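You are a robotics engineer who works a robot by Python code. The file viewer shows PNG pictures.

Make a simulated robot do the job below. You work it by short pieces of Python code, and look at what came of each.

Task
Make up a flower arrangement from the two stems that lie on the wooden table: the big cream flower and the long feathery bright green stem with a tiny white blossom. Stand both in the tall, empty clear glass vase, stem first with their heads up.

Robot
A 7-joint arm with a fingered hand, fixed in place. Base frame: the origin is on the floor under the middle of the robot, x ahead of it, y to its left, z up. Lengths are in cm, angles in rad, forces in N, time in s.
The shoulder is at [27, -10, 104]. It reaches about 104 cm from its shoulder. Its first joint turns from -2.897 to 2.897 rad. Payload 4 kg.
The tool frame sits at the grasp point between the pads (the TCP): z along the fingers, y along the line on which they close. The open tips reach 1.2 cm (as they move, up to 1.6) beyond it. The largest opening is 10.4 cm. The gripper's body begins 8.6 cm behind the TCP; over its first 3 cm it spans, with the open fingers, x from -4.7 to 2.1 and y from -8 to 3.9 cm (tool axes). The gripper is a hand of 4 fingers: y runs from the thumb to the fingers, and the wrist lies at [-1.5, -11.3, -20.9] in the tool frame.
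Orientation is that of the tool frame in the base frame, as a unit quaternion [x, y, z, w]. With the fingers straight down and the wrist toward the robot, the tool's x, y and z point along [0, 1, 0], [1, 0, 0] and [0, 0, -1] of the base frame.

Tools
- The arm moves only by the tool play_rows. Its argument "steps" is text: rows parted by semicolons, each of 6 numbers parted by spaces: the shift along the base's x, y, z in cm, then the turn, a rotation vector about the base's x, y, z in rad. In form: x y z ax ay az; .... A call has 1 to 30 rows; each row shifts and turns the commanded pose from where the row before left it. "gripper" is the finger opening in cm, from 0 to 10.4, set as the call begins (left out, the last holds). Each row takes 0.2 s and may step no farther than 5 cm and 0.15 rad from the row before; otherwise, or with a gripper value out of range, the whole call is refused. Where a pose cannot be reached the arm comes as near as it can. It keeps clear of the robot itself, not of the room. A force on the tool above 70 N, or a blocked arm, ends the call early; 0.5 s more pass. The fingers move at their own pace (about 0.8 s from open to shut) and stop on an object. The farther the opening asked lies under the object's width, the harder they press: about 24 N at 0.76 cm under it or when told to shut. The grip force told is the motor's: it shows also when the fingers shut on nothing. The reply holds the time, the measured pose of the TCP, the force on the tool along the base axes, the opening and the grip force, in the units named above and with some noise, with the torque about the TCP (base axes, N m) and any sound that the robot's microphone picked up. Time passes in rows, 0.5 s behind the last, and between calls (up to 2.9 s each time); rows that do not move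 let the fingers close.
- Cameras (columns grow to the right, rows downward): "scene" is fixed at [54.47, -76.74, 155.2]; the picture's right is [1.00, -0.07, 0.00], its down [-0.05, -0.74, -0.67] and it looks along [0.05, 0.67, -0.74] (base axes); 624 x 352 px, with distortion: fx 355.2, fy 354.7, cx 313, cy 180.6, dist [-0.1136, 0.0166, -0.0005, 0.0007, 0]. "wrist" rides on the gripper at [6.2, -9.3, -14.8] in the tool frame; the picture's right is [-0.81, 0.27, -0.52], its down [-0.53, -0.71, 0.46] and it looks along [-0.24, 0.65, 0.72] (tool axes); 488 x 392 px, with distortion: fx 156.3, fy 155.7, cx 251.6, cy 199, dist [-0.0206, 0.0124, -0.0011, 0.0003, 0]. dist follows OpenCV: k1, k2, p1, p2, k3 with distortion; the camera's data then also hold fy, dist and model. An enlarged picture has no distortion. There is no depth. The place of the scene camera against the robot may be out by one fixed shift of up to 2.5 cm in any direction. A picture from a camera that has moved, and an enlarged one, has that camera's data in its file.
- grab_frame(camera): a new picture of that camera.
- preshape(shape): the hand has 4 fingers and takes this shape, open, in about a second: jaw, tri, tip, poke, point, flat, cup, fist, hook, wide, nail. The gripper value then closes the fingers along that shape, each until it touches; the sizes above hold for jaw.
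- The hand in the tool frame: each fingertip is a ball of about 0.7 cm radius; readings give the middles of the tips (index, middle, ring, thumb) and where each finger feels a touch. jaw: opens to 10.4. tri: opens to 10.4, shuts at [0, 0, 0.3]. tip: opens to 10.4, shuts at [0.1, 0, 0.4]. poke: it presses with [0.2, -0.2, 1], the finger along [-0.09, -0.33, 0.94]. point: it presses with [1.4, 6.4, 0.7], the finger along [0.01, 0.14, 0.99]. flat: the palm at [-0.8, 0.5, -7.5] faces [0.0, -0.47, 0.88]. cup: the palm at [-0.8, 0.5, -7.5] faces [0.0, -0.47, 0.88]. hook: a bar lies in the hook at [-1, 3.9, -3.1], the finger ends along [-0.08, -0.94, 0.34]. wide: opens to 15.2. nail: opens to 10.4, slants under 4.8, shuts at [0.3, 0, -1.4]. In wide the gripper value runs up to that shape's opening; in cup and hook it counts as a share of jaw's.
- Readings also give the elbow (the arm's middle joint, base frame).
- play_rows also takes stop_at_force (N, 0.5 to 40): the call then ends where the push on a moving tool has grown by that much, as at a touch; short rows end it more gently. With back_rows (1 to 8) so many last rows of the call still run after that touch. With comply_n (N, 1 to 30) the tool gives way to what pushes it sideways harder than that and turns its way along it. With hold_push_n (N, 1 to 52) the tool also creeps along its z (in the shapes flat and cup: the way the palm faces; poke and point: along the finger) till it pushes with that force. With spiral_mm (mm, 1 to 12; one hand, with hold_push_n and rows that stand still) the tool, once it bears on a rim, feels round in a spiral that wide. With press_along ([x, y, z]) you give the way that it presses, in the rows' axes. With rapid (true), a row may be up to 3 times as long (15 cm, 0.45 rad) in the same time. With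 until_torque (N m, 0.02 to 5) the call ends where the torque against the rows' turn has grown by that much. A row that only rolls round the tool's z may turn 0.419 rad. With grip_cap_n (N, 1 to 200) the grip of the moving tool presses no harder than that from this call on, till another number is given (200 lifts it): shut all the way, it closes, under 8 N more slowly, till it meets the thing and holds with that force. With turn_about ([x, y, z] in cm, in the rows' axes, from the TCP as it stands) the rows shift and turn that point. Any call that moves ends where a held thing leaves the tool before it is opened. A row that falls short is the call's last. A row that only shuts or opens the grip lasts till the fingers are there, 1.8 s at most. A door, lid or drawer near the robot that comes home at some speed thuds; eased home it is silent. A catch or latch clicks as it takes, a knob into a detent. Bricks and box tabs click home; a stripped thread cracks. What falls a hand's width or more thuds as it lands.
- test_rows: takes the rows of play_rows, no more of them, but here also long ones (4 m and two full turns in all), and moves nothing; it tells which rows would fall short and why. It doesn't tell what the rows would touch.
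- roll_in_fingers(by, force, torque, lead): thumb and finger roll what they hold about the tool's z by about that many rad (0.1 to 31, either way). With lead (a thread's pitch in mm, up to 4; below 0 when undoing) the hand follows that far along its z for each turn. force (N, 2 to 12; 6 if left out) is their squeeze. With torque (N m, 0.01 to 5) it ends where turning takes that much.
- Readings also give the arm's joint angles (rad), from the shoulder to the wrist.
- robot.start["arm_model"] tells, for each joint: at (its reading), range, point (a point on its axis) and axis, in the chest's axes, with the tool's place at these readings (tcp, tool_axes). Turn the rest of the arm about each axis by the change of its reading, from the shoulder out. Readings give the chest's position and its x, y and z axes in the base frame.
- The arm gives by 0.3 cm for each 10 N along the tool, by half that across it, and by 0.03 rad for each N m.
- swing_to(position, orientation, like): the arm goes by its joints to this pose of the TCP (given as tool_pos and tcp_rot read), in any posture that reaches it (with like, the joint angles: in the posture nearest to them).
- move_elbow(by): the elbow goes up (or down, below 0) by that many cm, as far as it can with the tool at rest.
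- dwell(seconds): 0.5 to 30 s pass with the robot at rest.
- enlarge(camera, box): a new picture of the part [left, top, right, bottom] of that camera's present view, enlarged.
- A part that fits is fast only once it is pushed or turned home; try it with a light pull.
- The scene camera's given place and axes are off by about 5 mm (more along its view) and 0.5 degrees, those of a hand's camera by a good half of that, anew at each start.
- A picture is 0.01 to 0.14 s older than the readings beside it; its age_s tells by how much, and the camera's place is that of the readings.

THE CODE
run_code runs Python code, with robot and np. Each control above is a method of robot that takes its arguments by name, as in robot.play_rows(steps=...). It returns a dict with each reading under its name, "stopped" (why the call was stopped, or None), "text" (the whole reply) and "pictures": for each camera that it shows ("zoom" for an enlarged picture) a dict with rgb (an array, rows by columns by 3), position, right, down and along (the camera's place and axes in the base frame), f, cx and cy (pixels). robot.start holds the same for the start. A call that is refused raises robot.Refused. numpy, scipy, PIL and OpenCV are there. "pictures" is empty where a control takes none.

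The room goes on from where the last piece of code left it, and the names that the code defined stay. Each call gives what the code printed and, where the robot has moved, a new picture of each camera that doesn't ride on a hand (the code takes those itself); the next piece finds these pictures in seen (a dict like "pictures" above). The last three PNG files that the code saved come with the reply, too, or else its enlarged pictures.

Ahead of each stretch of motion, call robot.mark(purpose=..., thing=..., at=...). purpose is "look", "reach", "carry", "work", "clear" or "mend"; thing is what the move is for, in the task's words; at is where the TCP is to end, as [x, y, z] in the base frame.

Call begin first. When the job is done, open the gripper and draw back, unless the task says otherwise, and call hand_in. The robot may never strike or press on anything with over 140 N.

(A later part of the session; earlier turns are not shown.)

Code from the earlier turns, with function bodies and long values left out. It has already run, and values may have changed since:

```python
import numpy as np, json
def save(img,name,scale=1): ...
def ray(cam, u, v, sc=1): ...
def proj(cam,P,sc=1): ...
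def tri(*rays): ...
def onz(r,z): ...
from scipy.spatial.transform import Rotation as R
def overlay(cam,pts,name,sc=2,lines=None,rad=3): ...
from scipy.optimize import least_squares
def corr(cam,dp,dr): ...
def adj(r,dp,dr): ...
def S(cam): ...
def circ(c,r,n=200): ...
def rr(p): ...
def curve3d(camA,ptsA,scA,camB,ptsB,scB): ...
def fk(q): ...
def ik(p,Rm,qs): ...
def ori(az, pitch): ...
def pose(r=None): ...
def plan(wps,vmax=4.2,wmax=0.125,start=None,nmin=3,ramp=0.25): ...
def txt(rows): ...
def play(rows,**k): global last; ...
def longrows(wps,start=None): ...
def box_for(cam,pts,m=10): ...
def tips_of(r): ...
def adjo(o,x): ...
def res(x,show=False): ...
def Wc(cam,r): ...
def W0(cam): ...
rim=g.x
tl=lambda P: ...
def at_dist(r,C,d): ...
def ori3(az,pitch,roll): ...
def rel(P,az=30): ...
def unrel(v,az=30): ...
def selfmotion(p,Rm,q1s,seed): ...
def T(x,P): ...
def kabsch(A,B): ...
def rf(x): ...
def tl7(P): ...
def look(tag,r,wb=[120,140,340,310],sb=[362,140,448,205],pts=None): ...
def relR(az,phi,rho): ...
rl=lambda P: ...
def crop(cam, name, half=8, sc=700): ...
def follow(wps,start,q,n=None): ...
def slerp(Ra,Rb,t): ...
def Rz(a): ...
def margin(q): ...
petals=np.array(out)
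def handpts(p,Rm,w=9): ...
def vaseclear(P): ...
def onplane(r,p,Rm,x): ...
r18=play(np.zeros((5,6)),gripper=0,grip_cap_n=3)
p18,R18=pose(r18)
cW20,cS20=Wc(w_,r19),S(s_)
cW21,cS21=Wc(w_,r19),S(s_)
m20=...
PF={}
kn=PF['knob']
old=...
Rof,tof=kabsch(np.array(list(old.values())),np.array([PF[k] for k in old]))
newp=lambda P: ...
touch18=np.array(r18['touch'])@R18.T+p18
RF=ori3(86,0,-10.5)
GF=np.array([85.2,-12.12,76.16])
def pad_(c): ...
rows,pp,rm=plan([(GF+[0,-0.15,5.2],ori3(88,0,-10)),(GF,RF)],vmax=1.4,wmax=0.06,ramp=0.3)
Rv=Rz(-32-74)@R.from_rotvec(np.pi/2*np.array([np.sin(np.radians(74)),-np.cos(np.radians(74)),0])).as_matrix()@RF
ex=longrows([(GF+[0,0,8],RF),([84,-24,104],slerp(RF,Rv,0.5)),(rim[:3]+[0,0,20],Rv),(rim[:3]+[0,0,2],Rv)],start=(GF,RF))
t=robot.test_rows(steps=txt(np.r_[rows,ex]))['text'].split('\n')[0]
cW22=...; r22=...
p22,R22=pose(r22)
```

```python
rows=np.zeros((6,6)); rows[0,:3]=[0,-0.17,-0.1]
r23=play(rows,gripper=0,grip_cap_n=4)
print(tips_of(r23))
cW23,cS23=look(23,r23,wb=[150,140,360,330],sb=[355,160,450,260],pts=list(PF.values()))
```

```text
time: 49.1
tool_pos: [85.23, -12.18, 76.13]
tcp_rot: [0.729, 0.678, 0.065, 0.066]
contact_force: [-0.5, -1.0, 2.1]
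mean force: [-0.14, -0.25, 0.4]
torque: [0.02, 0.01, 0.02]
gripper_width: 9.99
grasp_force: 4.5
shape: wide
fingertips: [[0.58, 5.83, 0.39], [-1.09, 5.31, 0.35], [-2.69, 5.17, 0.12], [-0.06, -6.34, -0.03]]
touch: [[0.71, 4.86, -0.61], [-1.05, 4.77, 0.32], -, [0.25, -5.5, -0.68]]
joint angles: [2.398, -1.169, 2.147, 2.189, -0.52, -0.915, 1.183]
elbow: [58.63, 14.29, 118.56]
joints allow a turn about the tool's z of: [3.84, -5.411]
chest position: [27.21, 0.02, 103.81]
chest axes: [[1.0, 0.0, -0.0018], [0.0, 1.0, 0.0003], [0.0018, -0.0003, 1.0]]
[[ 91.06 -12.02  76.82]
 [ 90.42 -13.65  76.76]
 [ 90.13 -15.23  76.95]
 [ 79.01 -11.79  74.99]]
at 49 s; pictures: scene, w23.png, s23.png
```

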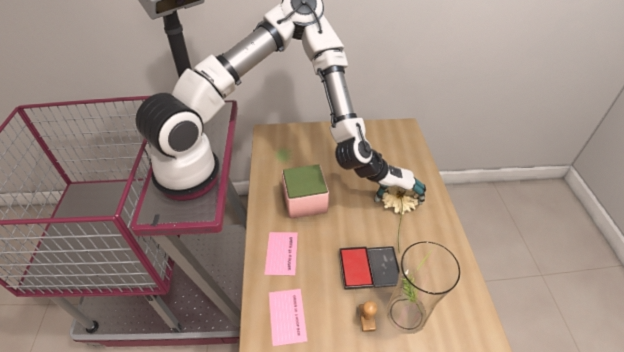

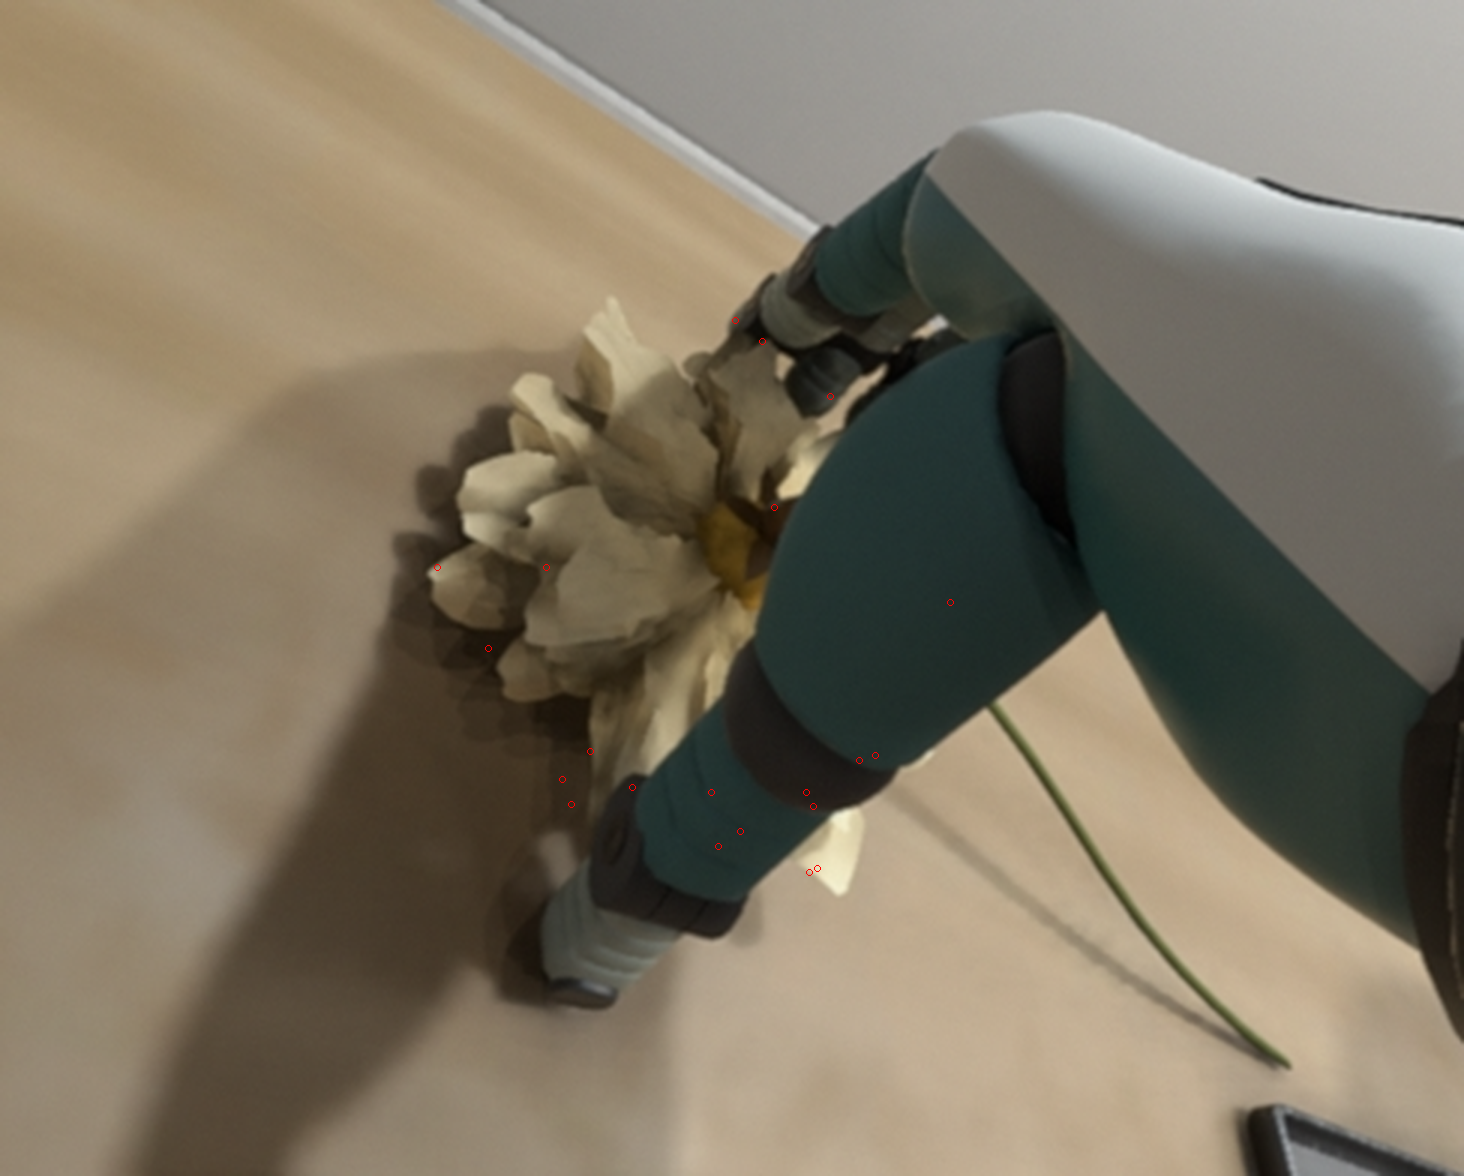

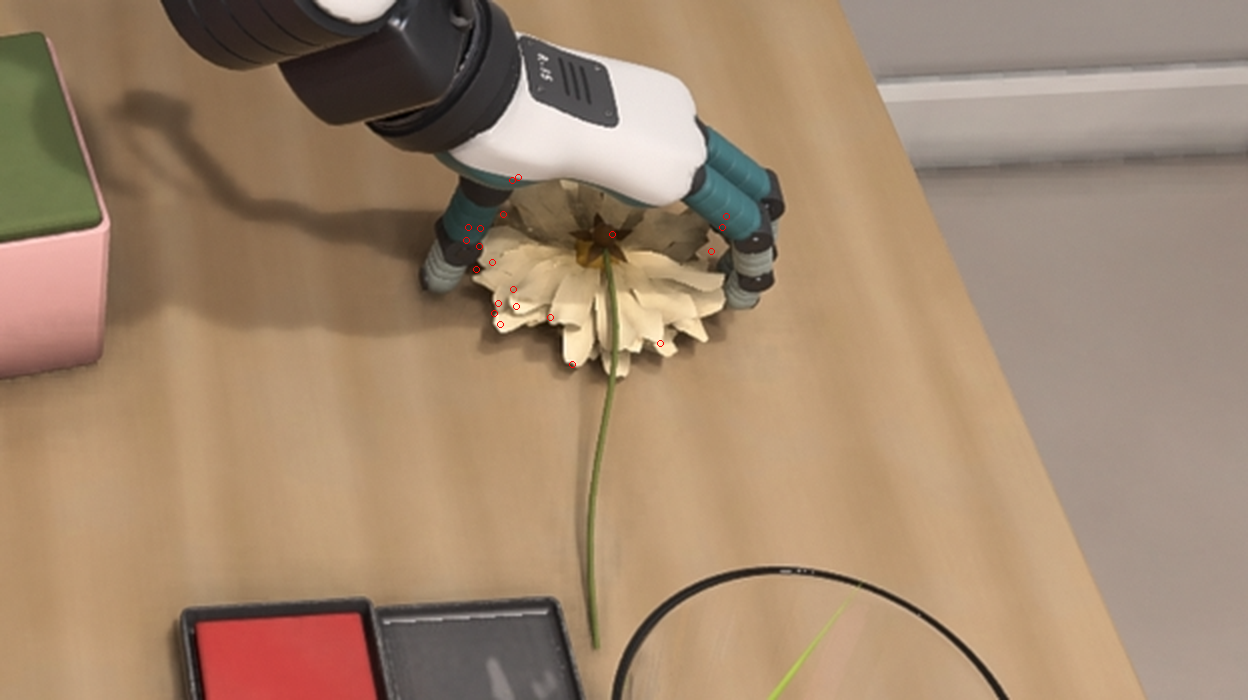

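```python
RF=ori3(88,0,-5); GF=np.array([83.87,-12.31,75.75])
rows,pp,rm=plan([(GF,RF)],vmax=0.7,wmax=0.05,nmin=3)
rows=np.r_[np.zeros((1,6)),rows]
robot.mark(purpose='mend',thing='the big cream flower',at=list(GF))
r24=play(rows,gripper=14.3); print(tips_of(r24))
cW24,cS24=look(24,r24,wb=[150,120,360,330],sb=[355,160,450,260])
```

```text
time: 51.0
tool_pos: [84.05, -12.35, 75.64]
tcp_rot: [0.718, 0.694, 0.032, 0.033]
contact_force: [0.6, -0.1, -0.1]
torque: [0.03, -0.01, 0.0]
gripper_width: 14.4
grasp_force: 0.0
shape: wide
fingertips: [[0.56, 7.77, -0.98], [-1.15, 7.88, -0.94], [-2.83, 7.86, -1.25], [-0.08, -7.97, -1.09]]
joint angles: [2.428, -1.133, 2.157, 2.178, -0.668, -0.878, 1.211]
elbow: [58.74, 13.25, 120.05]
joints allow a turn about the tool's z of: [3.84, -5.411]
chest position: [27.21, 0.01, 103.81]
chest axes: [[1.0, 0.0001, -0.0019], [-0.0001, 1.0, 0.0004], [0.0019, -0.0004, 1.0]]
[[ 91.71 -12.05  77.33]
 [ 91.77 -13.76  77.3 ]
 [ 91.66 -15.44  77.61]
 [ 76.02 -12.16  75.99]]
at 51 s; pictures: scene, w24.png, s24.png
```

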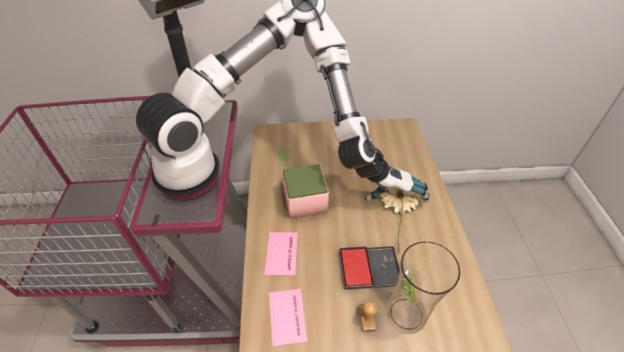

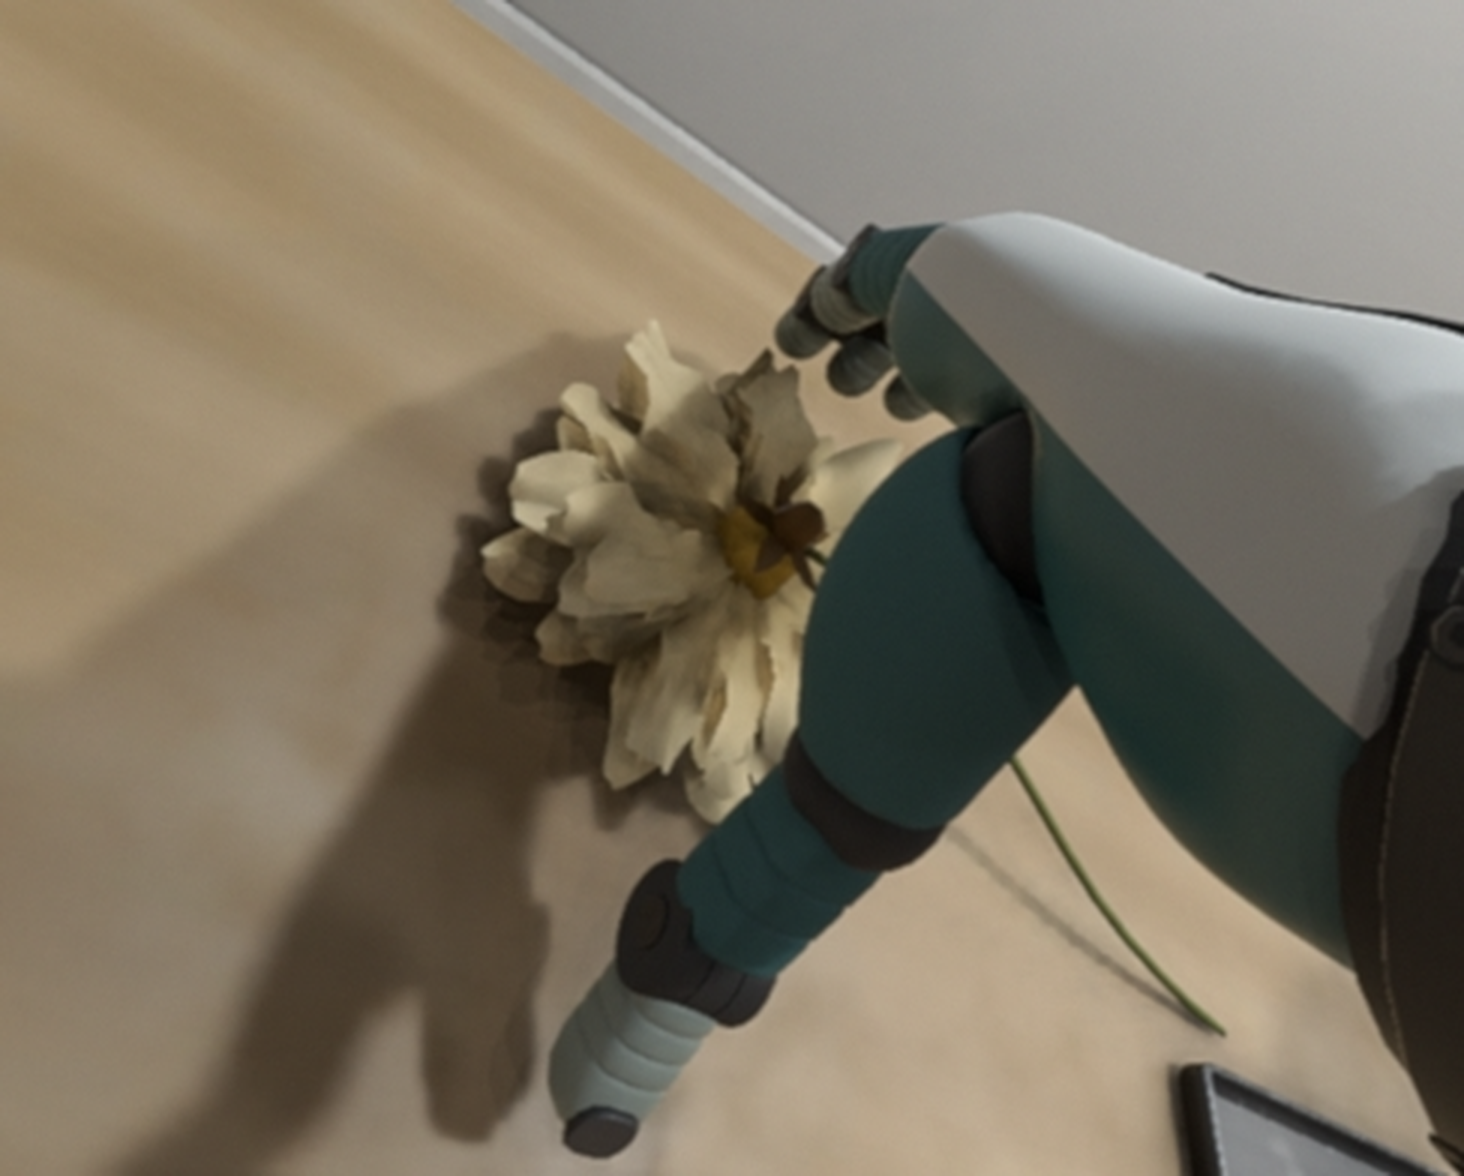

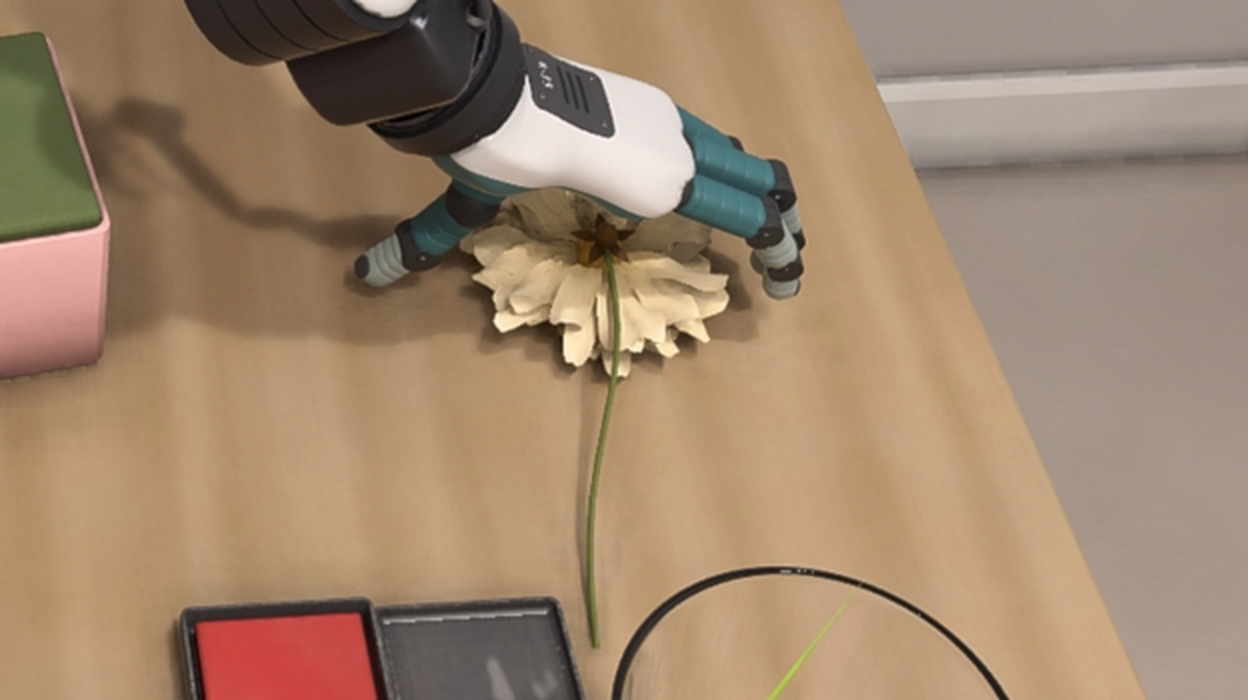

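```python
rows=np.zeros((8,6)); rows[0,:3]=[-0.3,0,0.08]
r25=play(rows,gripper=0,grip_cap_n=4)
print(tips_of(r25))
cW25,cS25=look(25,r25,wb=[150,120,360,330],sb=[355,160,450,260])
```

```text
time: 53.1
tool_pos: [83.59, -12.34, 75.78]
tcp_rot: [0.719, 0.693, 0.031, 0.033]
contact_force: [-0.4, 0.4, 0.2]
mean force: [-0.01, -0.02, 0.06]
torque: [-0.01, -0.01, 0.0]
gripper_width: 11.55
grasp_force: 0.0
shape: wide
fingertips: [[0.5, 4.92, 0.34], [-1.1, 4.9, 0.35], [-2.72, 4.92, -0.06], [0.02, -8.08, -1.18]]
joint angles: [2.424, -1.129, 2.154, 2.189, -0.667, -0.883, 1.206]
elbow: [58.59, 13.29, 119.98]
joints allow a turn about the tool's z of: [3.84, -5.411]
chest position: [27.21, 0.02, 103.81]
chest axes: [[1.0, 0.0, -0.0019], [0.0, 1.0, 0.0003], [0.0019, -0.0003, 1.0]]
[[ 88.54 -12.02  75.89]
 [ 88.46 -13.62  75.88]
 [ 88.38 -15.24  76.29]
 [ 75.44 -12.02  76.22]]
at 53 s; pictures: scene, w25.png, s25.png
```

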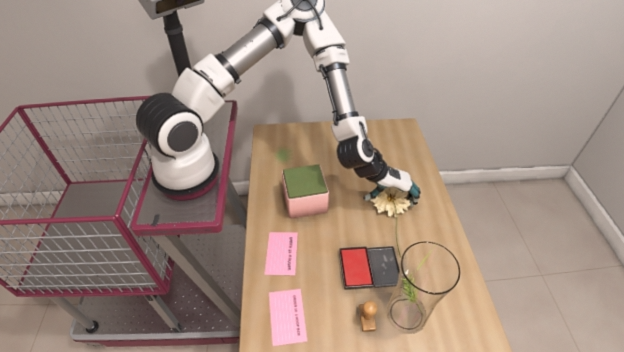

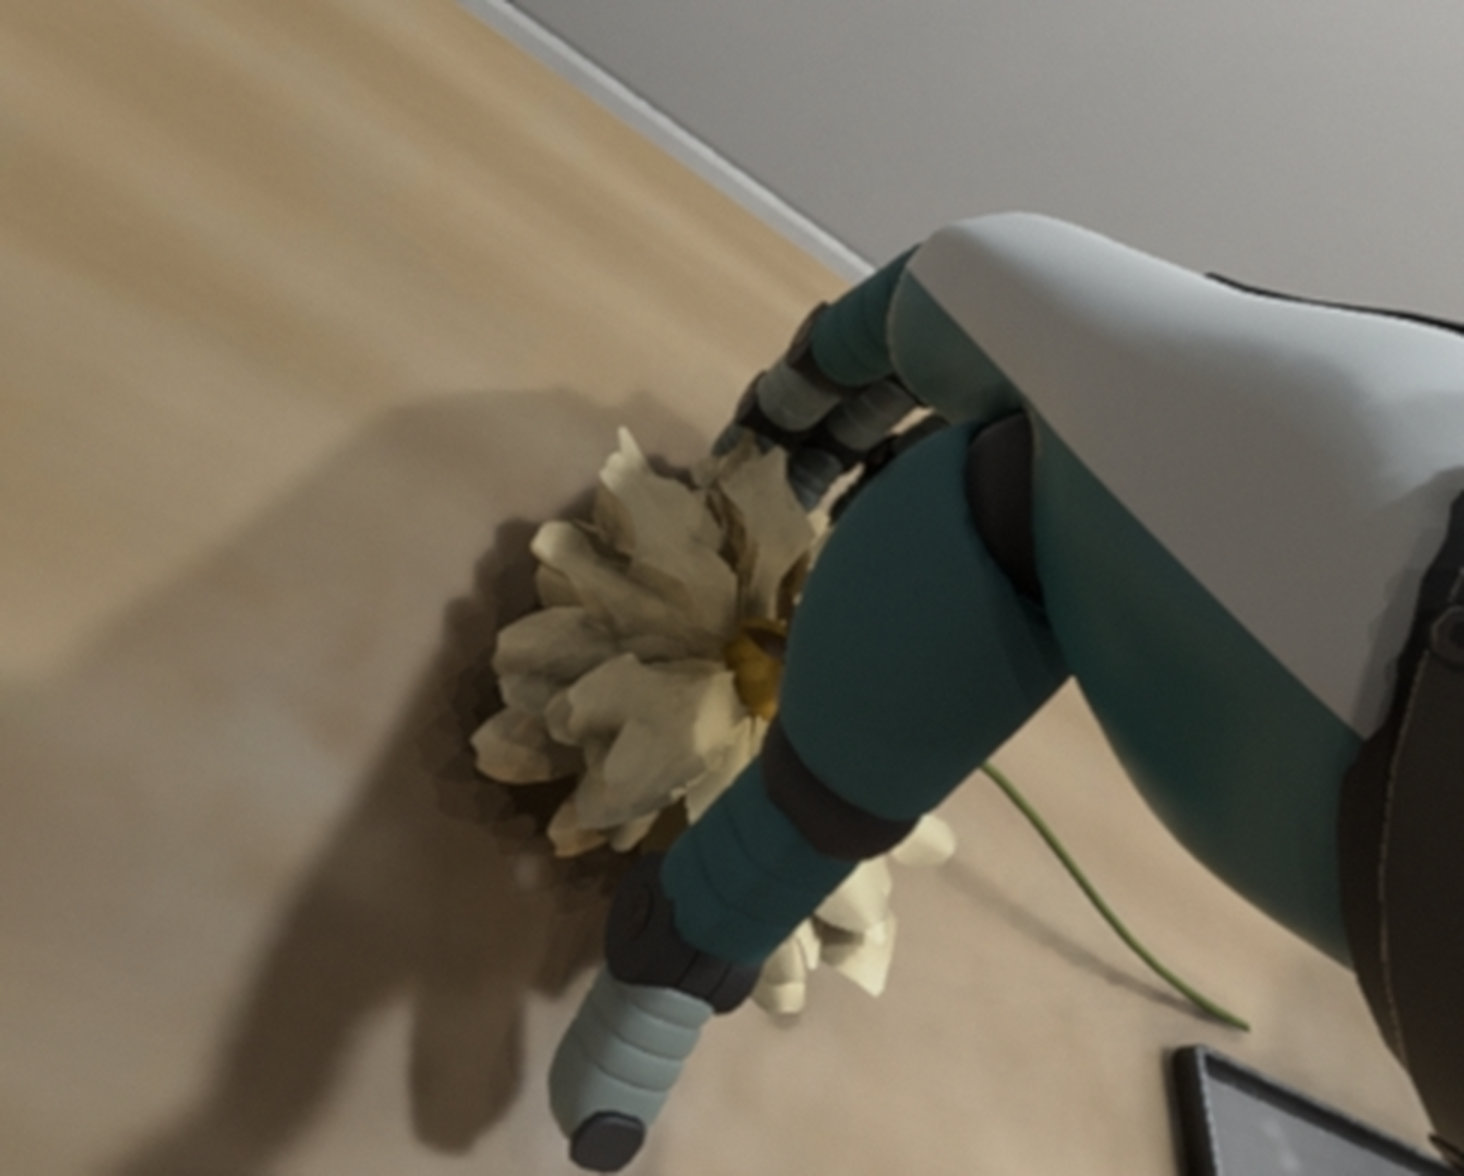

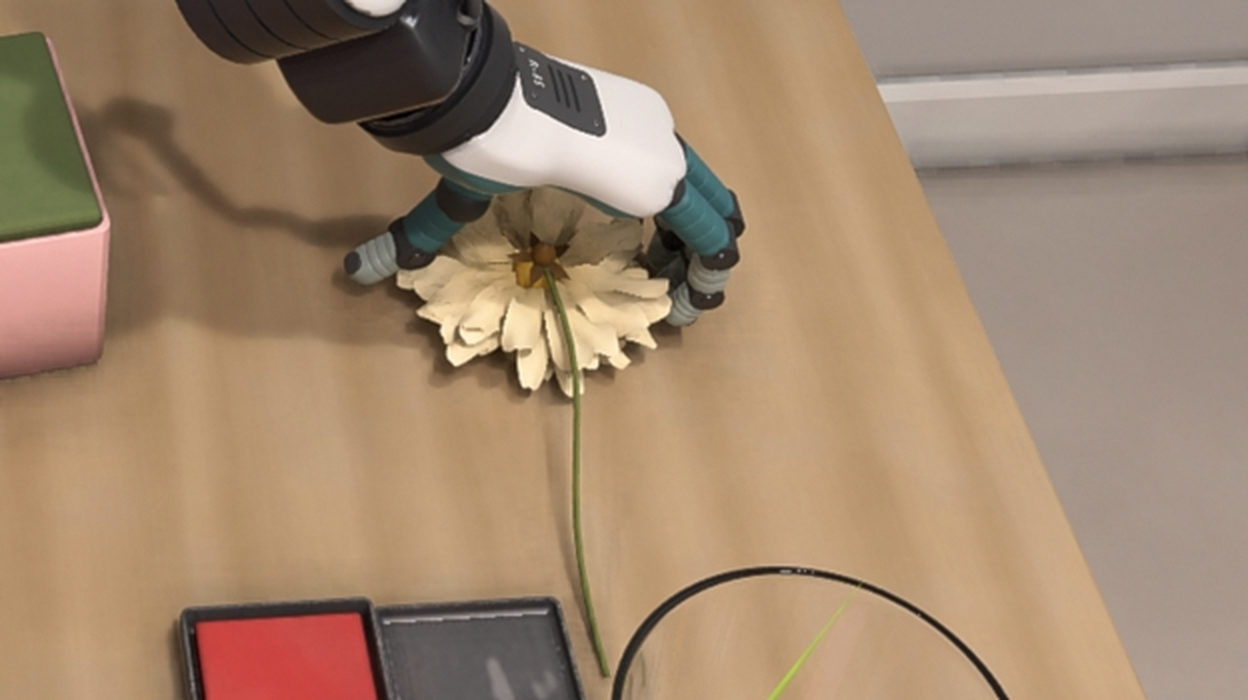

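```python
g_=robot.grab_frame(camera='wrist'); print(g_['text'], g_.keys())
cW26,cS26=look(26,r25,wb=[150,120,360,330],sb=[355,170,435,235])
```

```text
taken dict_keys(['stopped', 'text', 'taken', 'pictures'])
at 53 s; pictures: w26.png, s26.png
```

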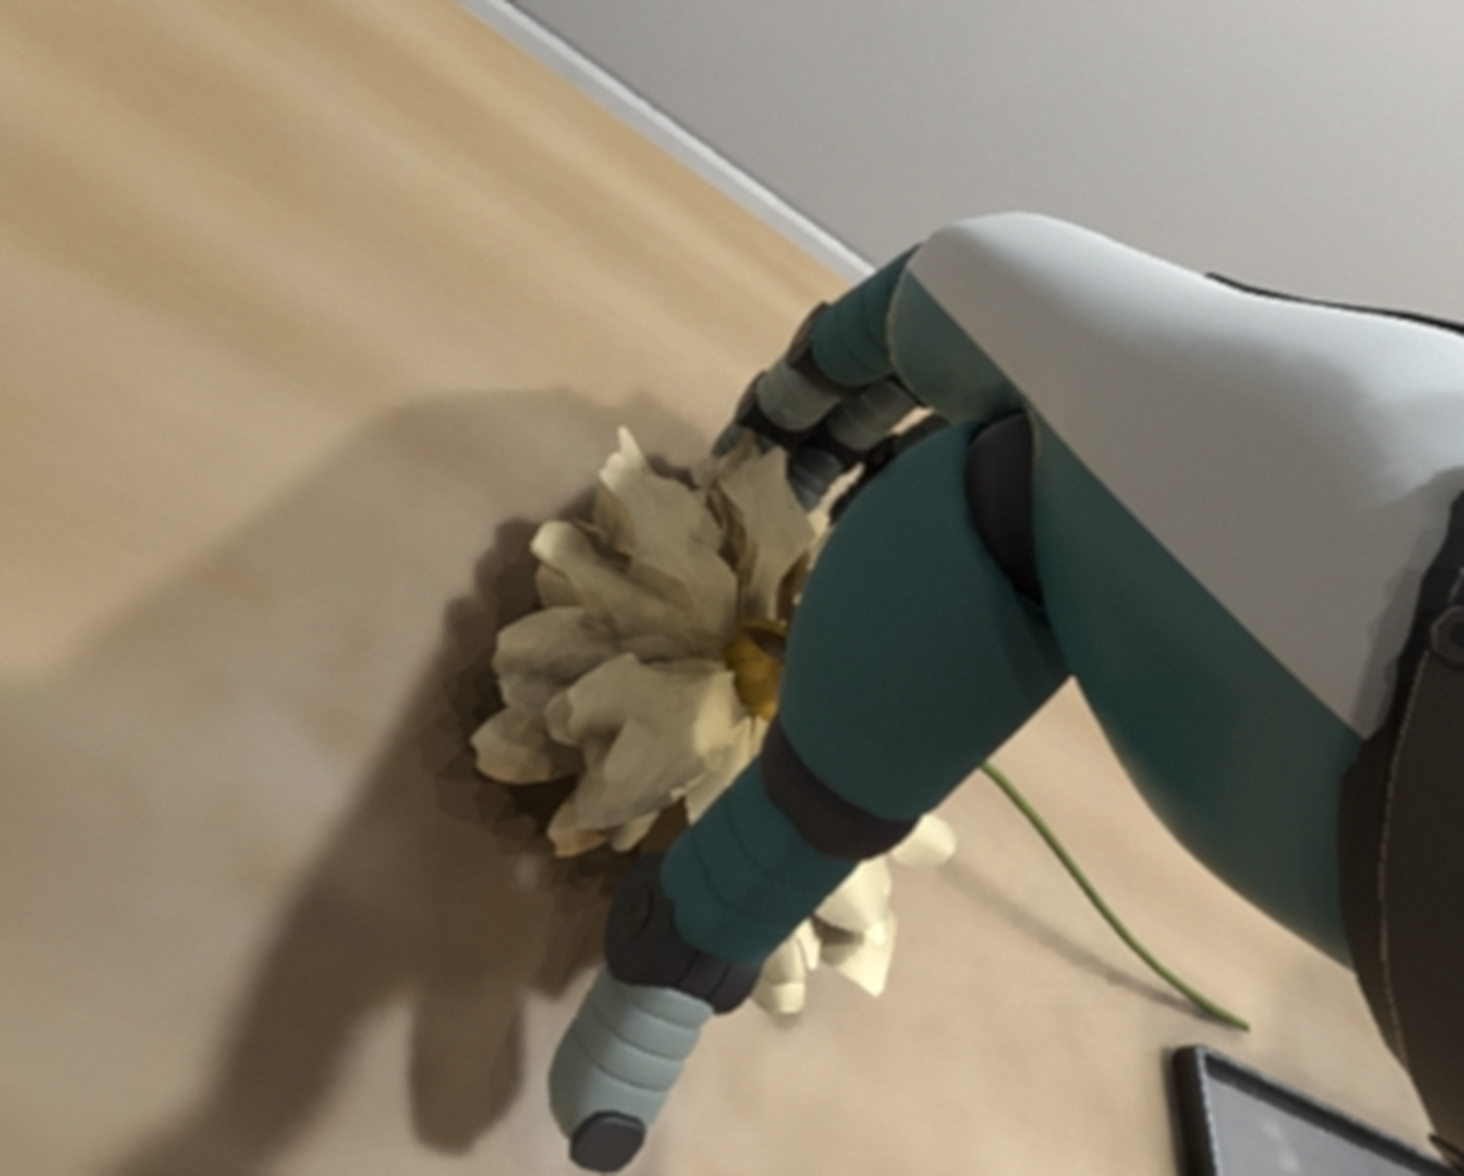

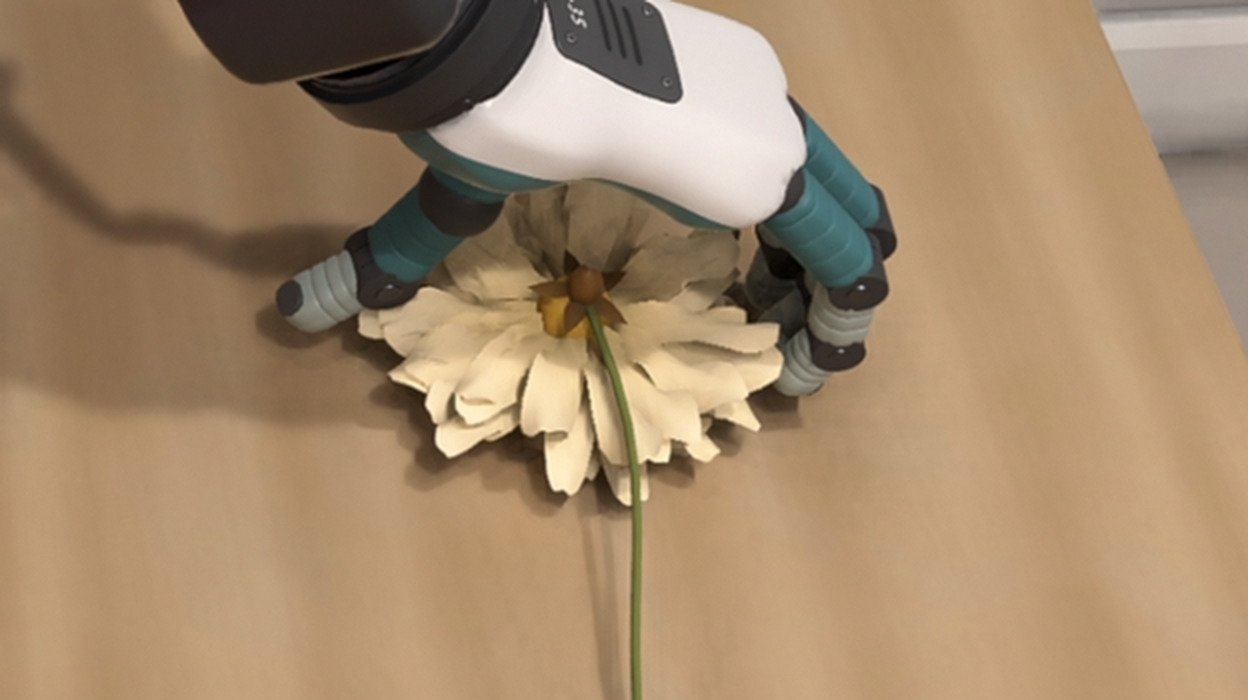

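```python
# flower model in its first pose, refined with all views
def triN(lst):
    P,e=tri(*lst); return P
FM={'knob':np.array([85.24,-13.22,78.0]),'end':np.array([86.49,-30.87,74.21]),'C':np.array([90.26,-14.34,77.81])}
corr20={k:np.array([0.05,-0.06,0.12]) for k in PF}
for k in PF:
    if k not in('knob','G'): FM[k]=Rof.inv().apply(PF[k]+corr20[k]-tof)
FM['M']=np.array([79.51,-13.26,76.1]); FM['N']=np.array([80.17,-15.36,76.56]); FM['J']=np.array([81.51,-17.54,75.92]); FM['B']=np.array([89.47,-10.52,77.79])
def fitF(ob,x0):
    c=np.array([85.05,-13,76.3])
    Tf=lambda x,P:R.from_rotvec(x[3:]).apply(np.array(P)-c)+c+x[:3]
    def rf(x):
        o=[]
        for k,(oo,d_) in ob: o+=list((np.eye(3)-np.outer(d_,d_))@(Tf(x,FM[k])-oo))
        return np.array(o)
    f_=least_squares(rf,x0,loss='soft_l1',f_scale=0.1); print(f_.x[:3],f_.x[3:]*57.3,np.linalg.norm(f_.fun.reshape(-1,3),axis=1))
    return f_.x,(lambda P:Tf(f_.x,P))
ob=[('knob',ray(cS26,585,286,2)),('M',ray(cS26,360,328,2)),('N',ray(cS26,390,378,2)),('J',ray(cS26,450,457,2)),('C',ray(cS26,779,325,2)),('end',ray(cS25,606,676,2)),
    ('N',ray(cW26,790,1012,3)),('J',ray(cW26,878,994,3)),('end',ray(cW26,1247,1027,3)),('B',ray(cW26,750,437,3)),('Ql',ray(cW26,553,835,3)),('Ql2',ray(cW26,473,745,3))]
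xF,TF=fitF(ob,np.array([-2,0,0,0,0,-0.15]))
p25,R25=pose(r25)
for k in FM: print(k,TF(FM[k]),(TF(FM[k])-p25)@R25)
```

```text
[-2.82 -0.13 -0.09] [-0.68 -0.97 -7.  ] [0.05 0.08 0.06 0.16 0.09 0.25 0.16 0.18 0.08 0.13 0.04 0.62]
knob [ 82.37 -13.35  77.91] [-1.06 -0.99 -2.23]
end [ 81.52 -31.07  74.33] [-18.79  -1.51   1.34]
C [ 87.22 -15.08  77.82] [-2.61  3.89 -1.69]
M [ 76.71 -12.72  75.91] [-0.63 -6.82 -0.75]
Mb [ 76.72 -12.45  76.33] [-0.36 -6.79 -1.17]
Mu [ 77.21 -13.48  76.37] [-1.38 -6.26 -1.16]
Mu2 [ 77.19 -12.6   76.56] [-0.5  -6.29 -1.35]
N [ 77.1  -14.88  76.41] [-2.78 -6.31 -1.2 ]
Nu [ 77.69 -14.59  76.68] [-2.47 -5.71 -1.42]
K [ 78.19 -15.8   75.56] [-3.65 -5.27 -0.25]
J [ 78.17 -17.21  75.81] [-5.07 -5.21 -0.5 ]
Jb [ 77.91 -16.9   76.12] [-4.76 -5.46 -0.83]
Ju [ 78.78 -16.56  76.39] [-4.4  -4.58 -1.03]
Ju2 [ 78.57 -16.1   76.86] [-3.95 -4.76 -1.52]
I [ 81.31 -18.11  75.1 ] [-5.84 -2.12  0.5 ]
Iu [ 80.07 -17.29  76.86] [-5.08 -3.23 -1.37]
Q [ 78.53 -10.46  77.73] [ 1.69 -4.93 -2.41]
Ql [ 78.34 -10.61  75.51] [ 1.54 -5.31 -0.22]
Ql2 [78.58 -9.16 76.17] [ 2.99 -5.07 -0.86]
B [ 86.9  -11.19  77.75] [ 1.27  3.43 -1.66]
B2 [ 87.   -11.93  77.96] [ 0.54  3.58 -1.87]
H [ 84.36 -18.24  77.27] [-5.87  1.11 -1.39]
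at 53 s; pictures: none, as the robot has not moved
```

```python
RF=ori3(79,0,-8); GF=np.array([82.95,-12.5,76.35])
rows,pp,rm=plan([(GF,RF)],vmax=0.7,wmax=0.06,nmin=3)
robot.mark(purpose='mend',thing='the big cream flower',at=list(GF))
r27=play(rows,gripper=14.4)
r27=play(np.zeros((1,6)),gripper=11.4); print(tips_of(r27))
cW27,cS27=look(27,r27,wb=[150,120,360,330],sb=[355,170,435,235],pts=[TF(v) for v in FM.values()])
p27,R27=pose(r27)
for k in ('M','Mb','Q','Ql','B2','C','knob'): print(k,(TF(FM[k])-p27)@R27)
```

```text
time: 54.4
tool_pos: [82.96, -12.52, 76.43]
tcp_rot: [0.77, 0.635, 0.042, 0.051]
contact_force: [0.1, 0.3, 0.8]
torque: [0.01, 0.0, -0.01]
gripper_width: 14.43
grasp_force: 0.1
shape: wide
fingertips: [[0.62, 7.72, -1.08], [-1.11, 7.95, -0.92], [-2.77, 7.99, -1.31], [0.0, -7.95, -1.11]]
joint angles: [2.361, -1.127, 2.149, 2.234, -0.534, -0.798, 1.255]
elbow: [57.28, 14.81, 120.06]
joints allow a turn about the tool's z of: [3.84, -5.585]
chest position: [27.21, 0.02, 103.81]
chest axes: [[1.0, -0.0002, -0.0018], [0.0002, 1.0, 0.0002], [0.0018, -0.0002, 1.0]]
time: 55.8
tool_pos: [82.96, -12.49, 76.42]
tcp_rot: [0.769, 0.636, 0.042, 0.052]
contact_force: [0.0, -0.6, -0.4]
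mean force: [0.25, 0.22, -0.04]
torque: [0.04, -0.05, -0.01]
gripper_width: 11.57
grasp_force: 0.0
shape: wide
fingertips: [[0.58, 6.28, -0.02], [-1.1, 6.41, 0.09], [-2.75, 6.43, -0.33], [-0.02, -6.44, -0.14]]
joint angles: [2.36, -1.129, 2.147, 2.234, -0.534, -0.798, 1.255]
elbow: [57.11, 15.34, 120.26]
joints allow a turn about the tool's z of: [3.84, -5.585]
chest position: [27.21, 0.03, 103.81]
chest axes: [[1.0, 0.0, -0.0018], [0.0, 1.0, 0.0002], [0.0018, -0.0002, 1.0]]
[[ 89.18 -13.09  77.28]
 [ 89.01 -14.76  77.19]
 [ 88.66 -16.38  77.61]
 [ 76.67 -11.31  75.7 ]]
M [-1.4  -6.11 -0.31]
Mb [-1.13 -6.1  -0.73]
Q [ 1.16 -4.51 -1.94]
Ql [ 0.99 -4.97  0.24]
B2 [ 1.31  4.04 -1.01]
C [-1.75  4.81 -0.76]
knob [-0.96 -0.22 -1.53]
at 56 s; pictures: scene, w27.png, s27.png
```

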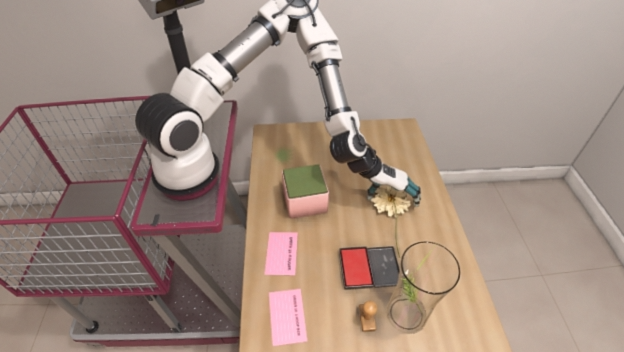

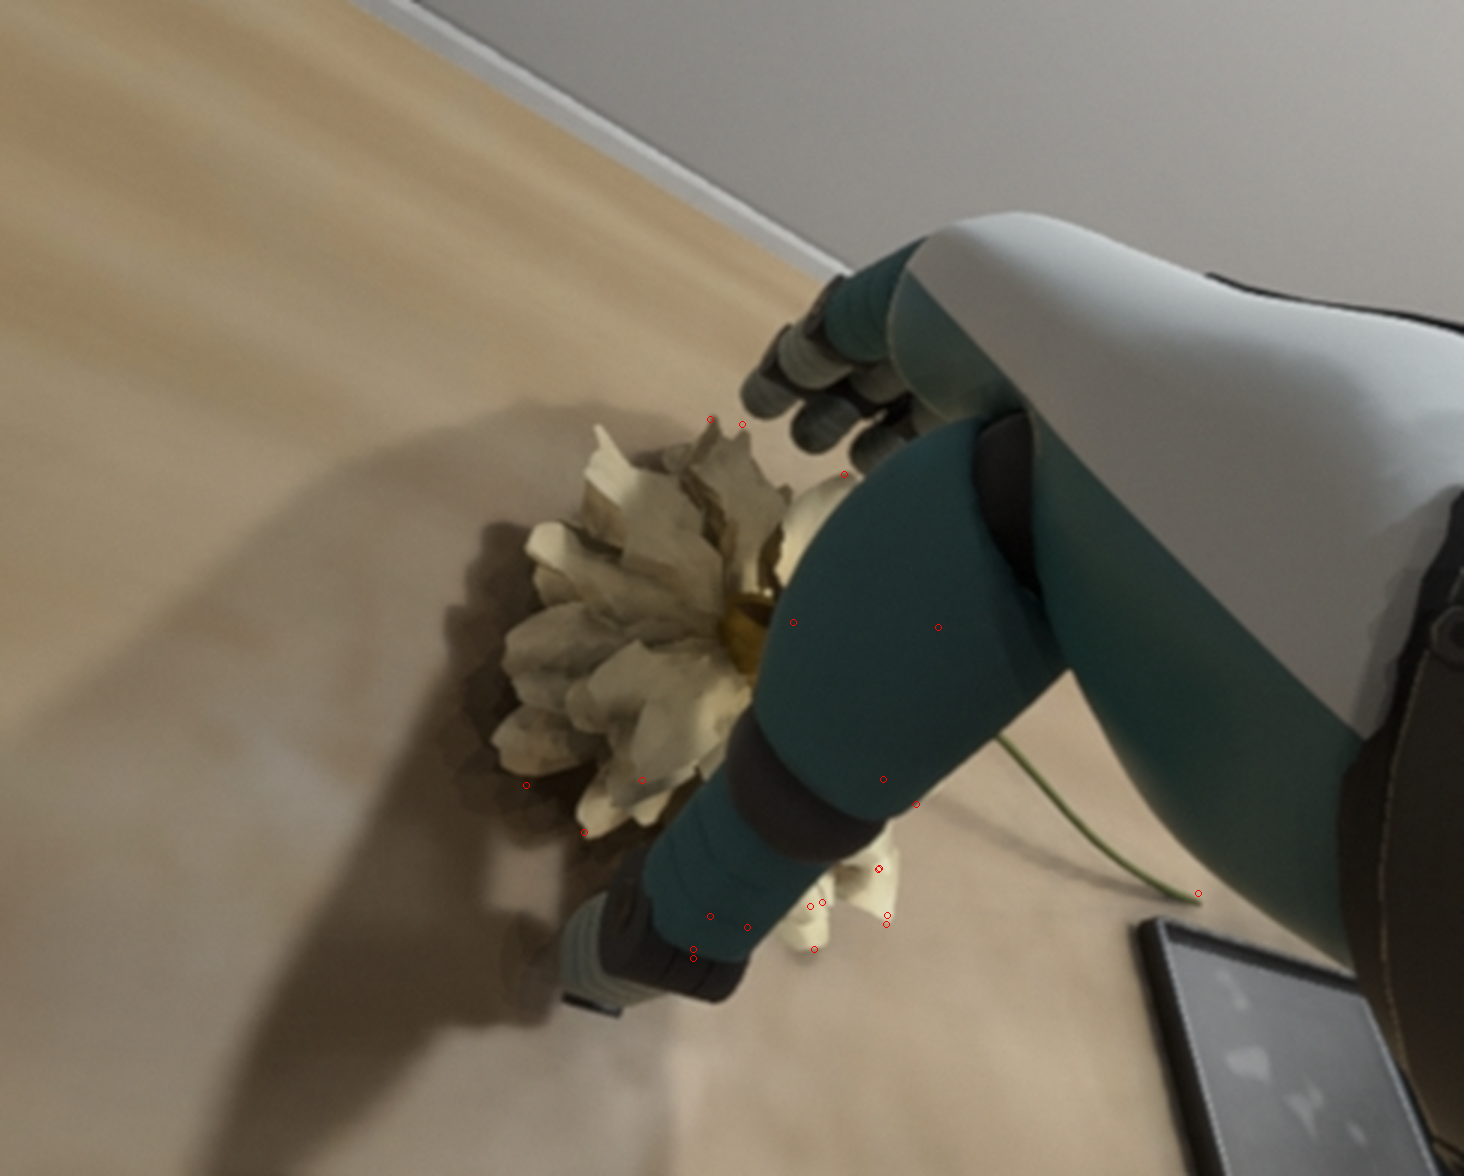

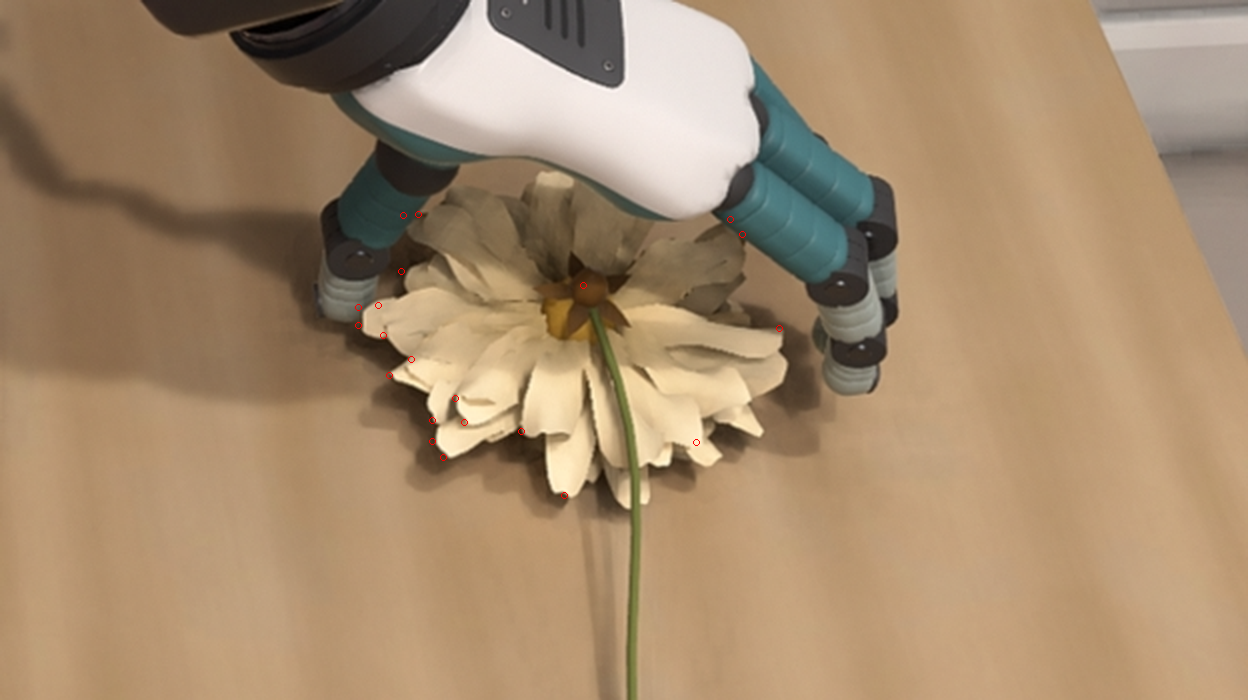

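```python
r28=play(np.zeros((6,6)),gripper=0,grip_cap_n=4)
print(tips_of(r28))
cW28,cS28=look(28,r28,wb=[150,120,360,330],sb=[355,170,435,235],pts=[TF(v) for v in FM.values()])
```

```text
time: 57.9
tool_pos: [82.85, -12.47, 76.54]
tcp_rot: [0.769, 0.636, 0.042, 0.052]
contact_force: [-1.1, -0.7, 1.8]
mean force: [0.1, 0.01, 0.5]
torque: [0.01, 0.05, 0.01]
gripper_width: 9.16
grasp_force: 3.8
shape: wide
fingertips: [[0.53, 4.91, 0.39], [-1.05, 5.22, 0.4], [-2.67, 5.68, 0.09], [0.03, -6.0, 0.12]]
touch: [[0.5, 4.4, 0.38], [-1.18, 4.76, 0.43], -, [-0.16, -4.76, -0.99]]
joint angles: [2.36, -1.126, 2.147, 2.234, -0.536, -0.796, 1.255]
elbow: [57.22, 15.19, 120.46]
joints allow a turn about the tool's z of: [3.84, -5.585]
chest position: [27.2, 0.03, 103.81]
chest axes: [[1.0, 0.0, -0.0018], [0.0, 1.0, 0.0002], [0.0018, -0.0002, 1.0]]
[[ 87.78 -12.87  76.81]
 [ 87.79 -14.48  76.84]
 [ 87.89 -16.15  77.21]
 [ 77.03 -11.33  75.62]]
at 58 s; pictures: scene, w28.png, s28.png
```

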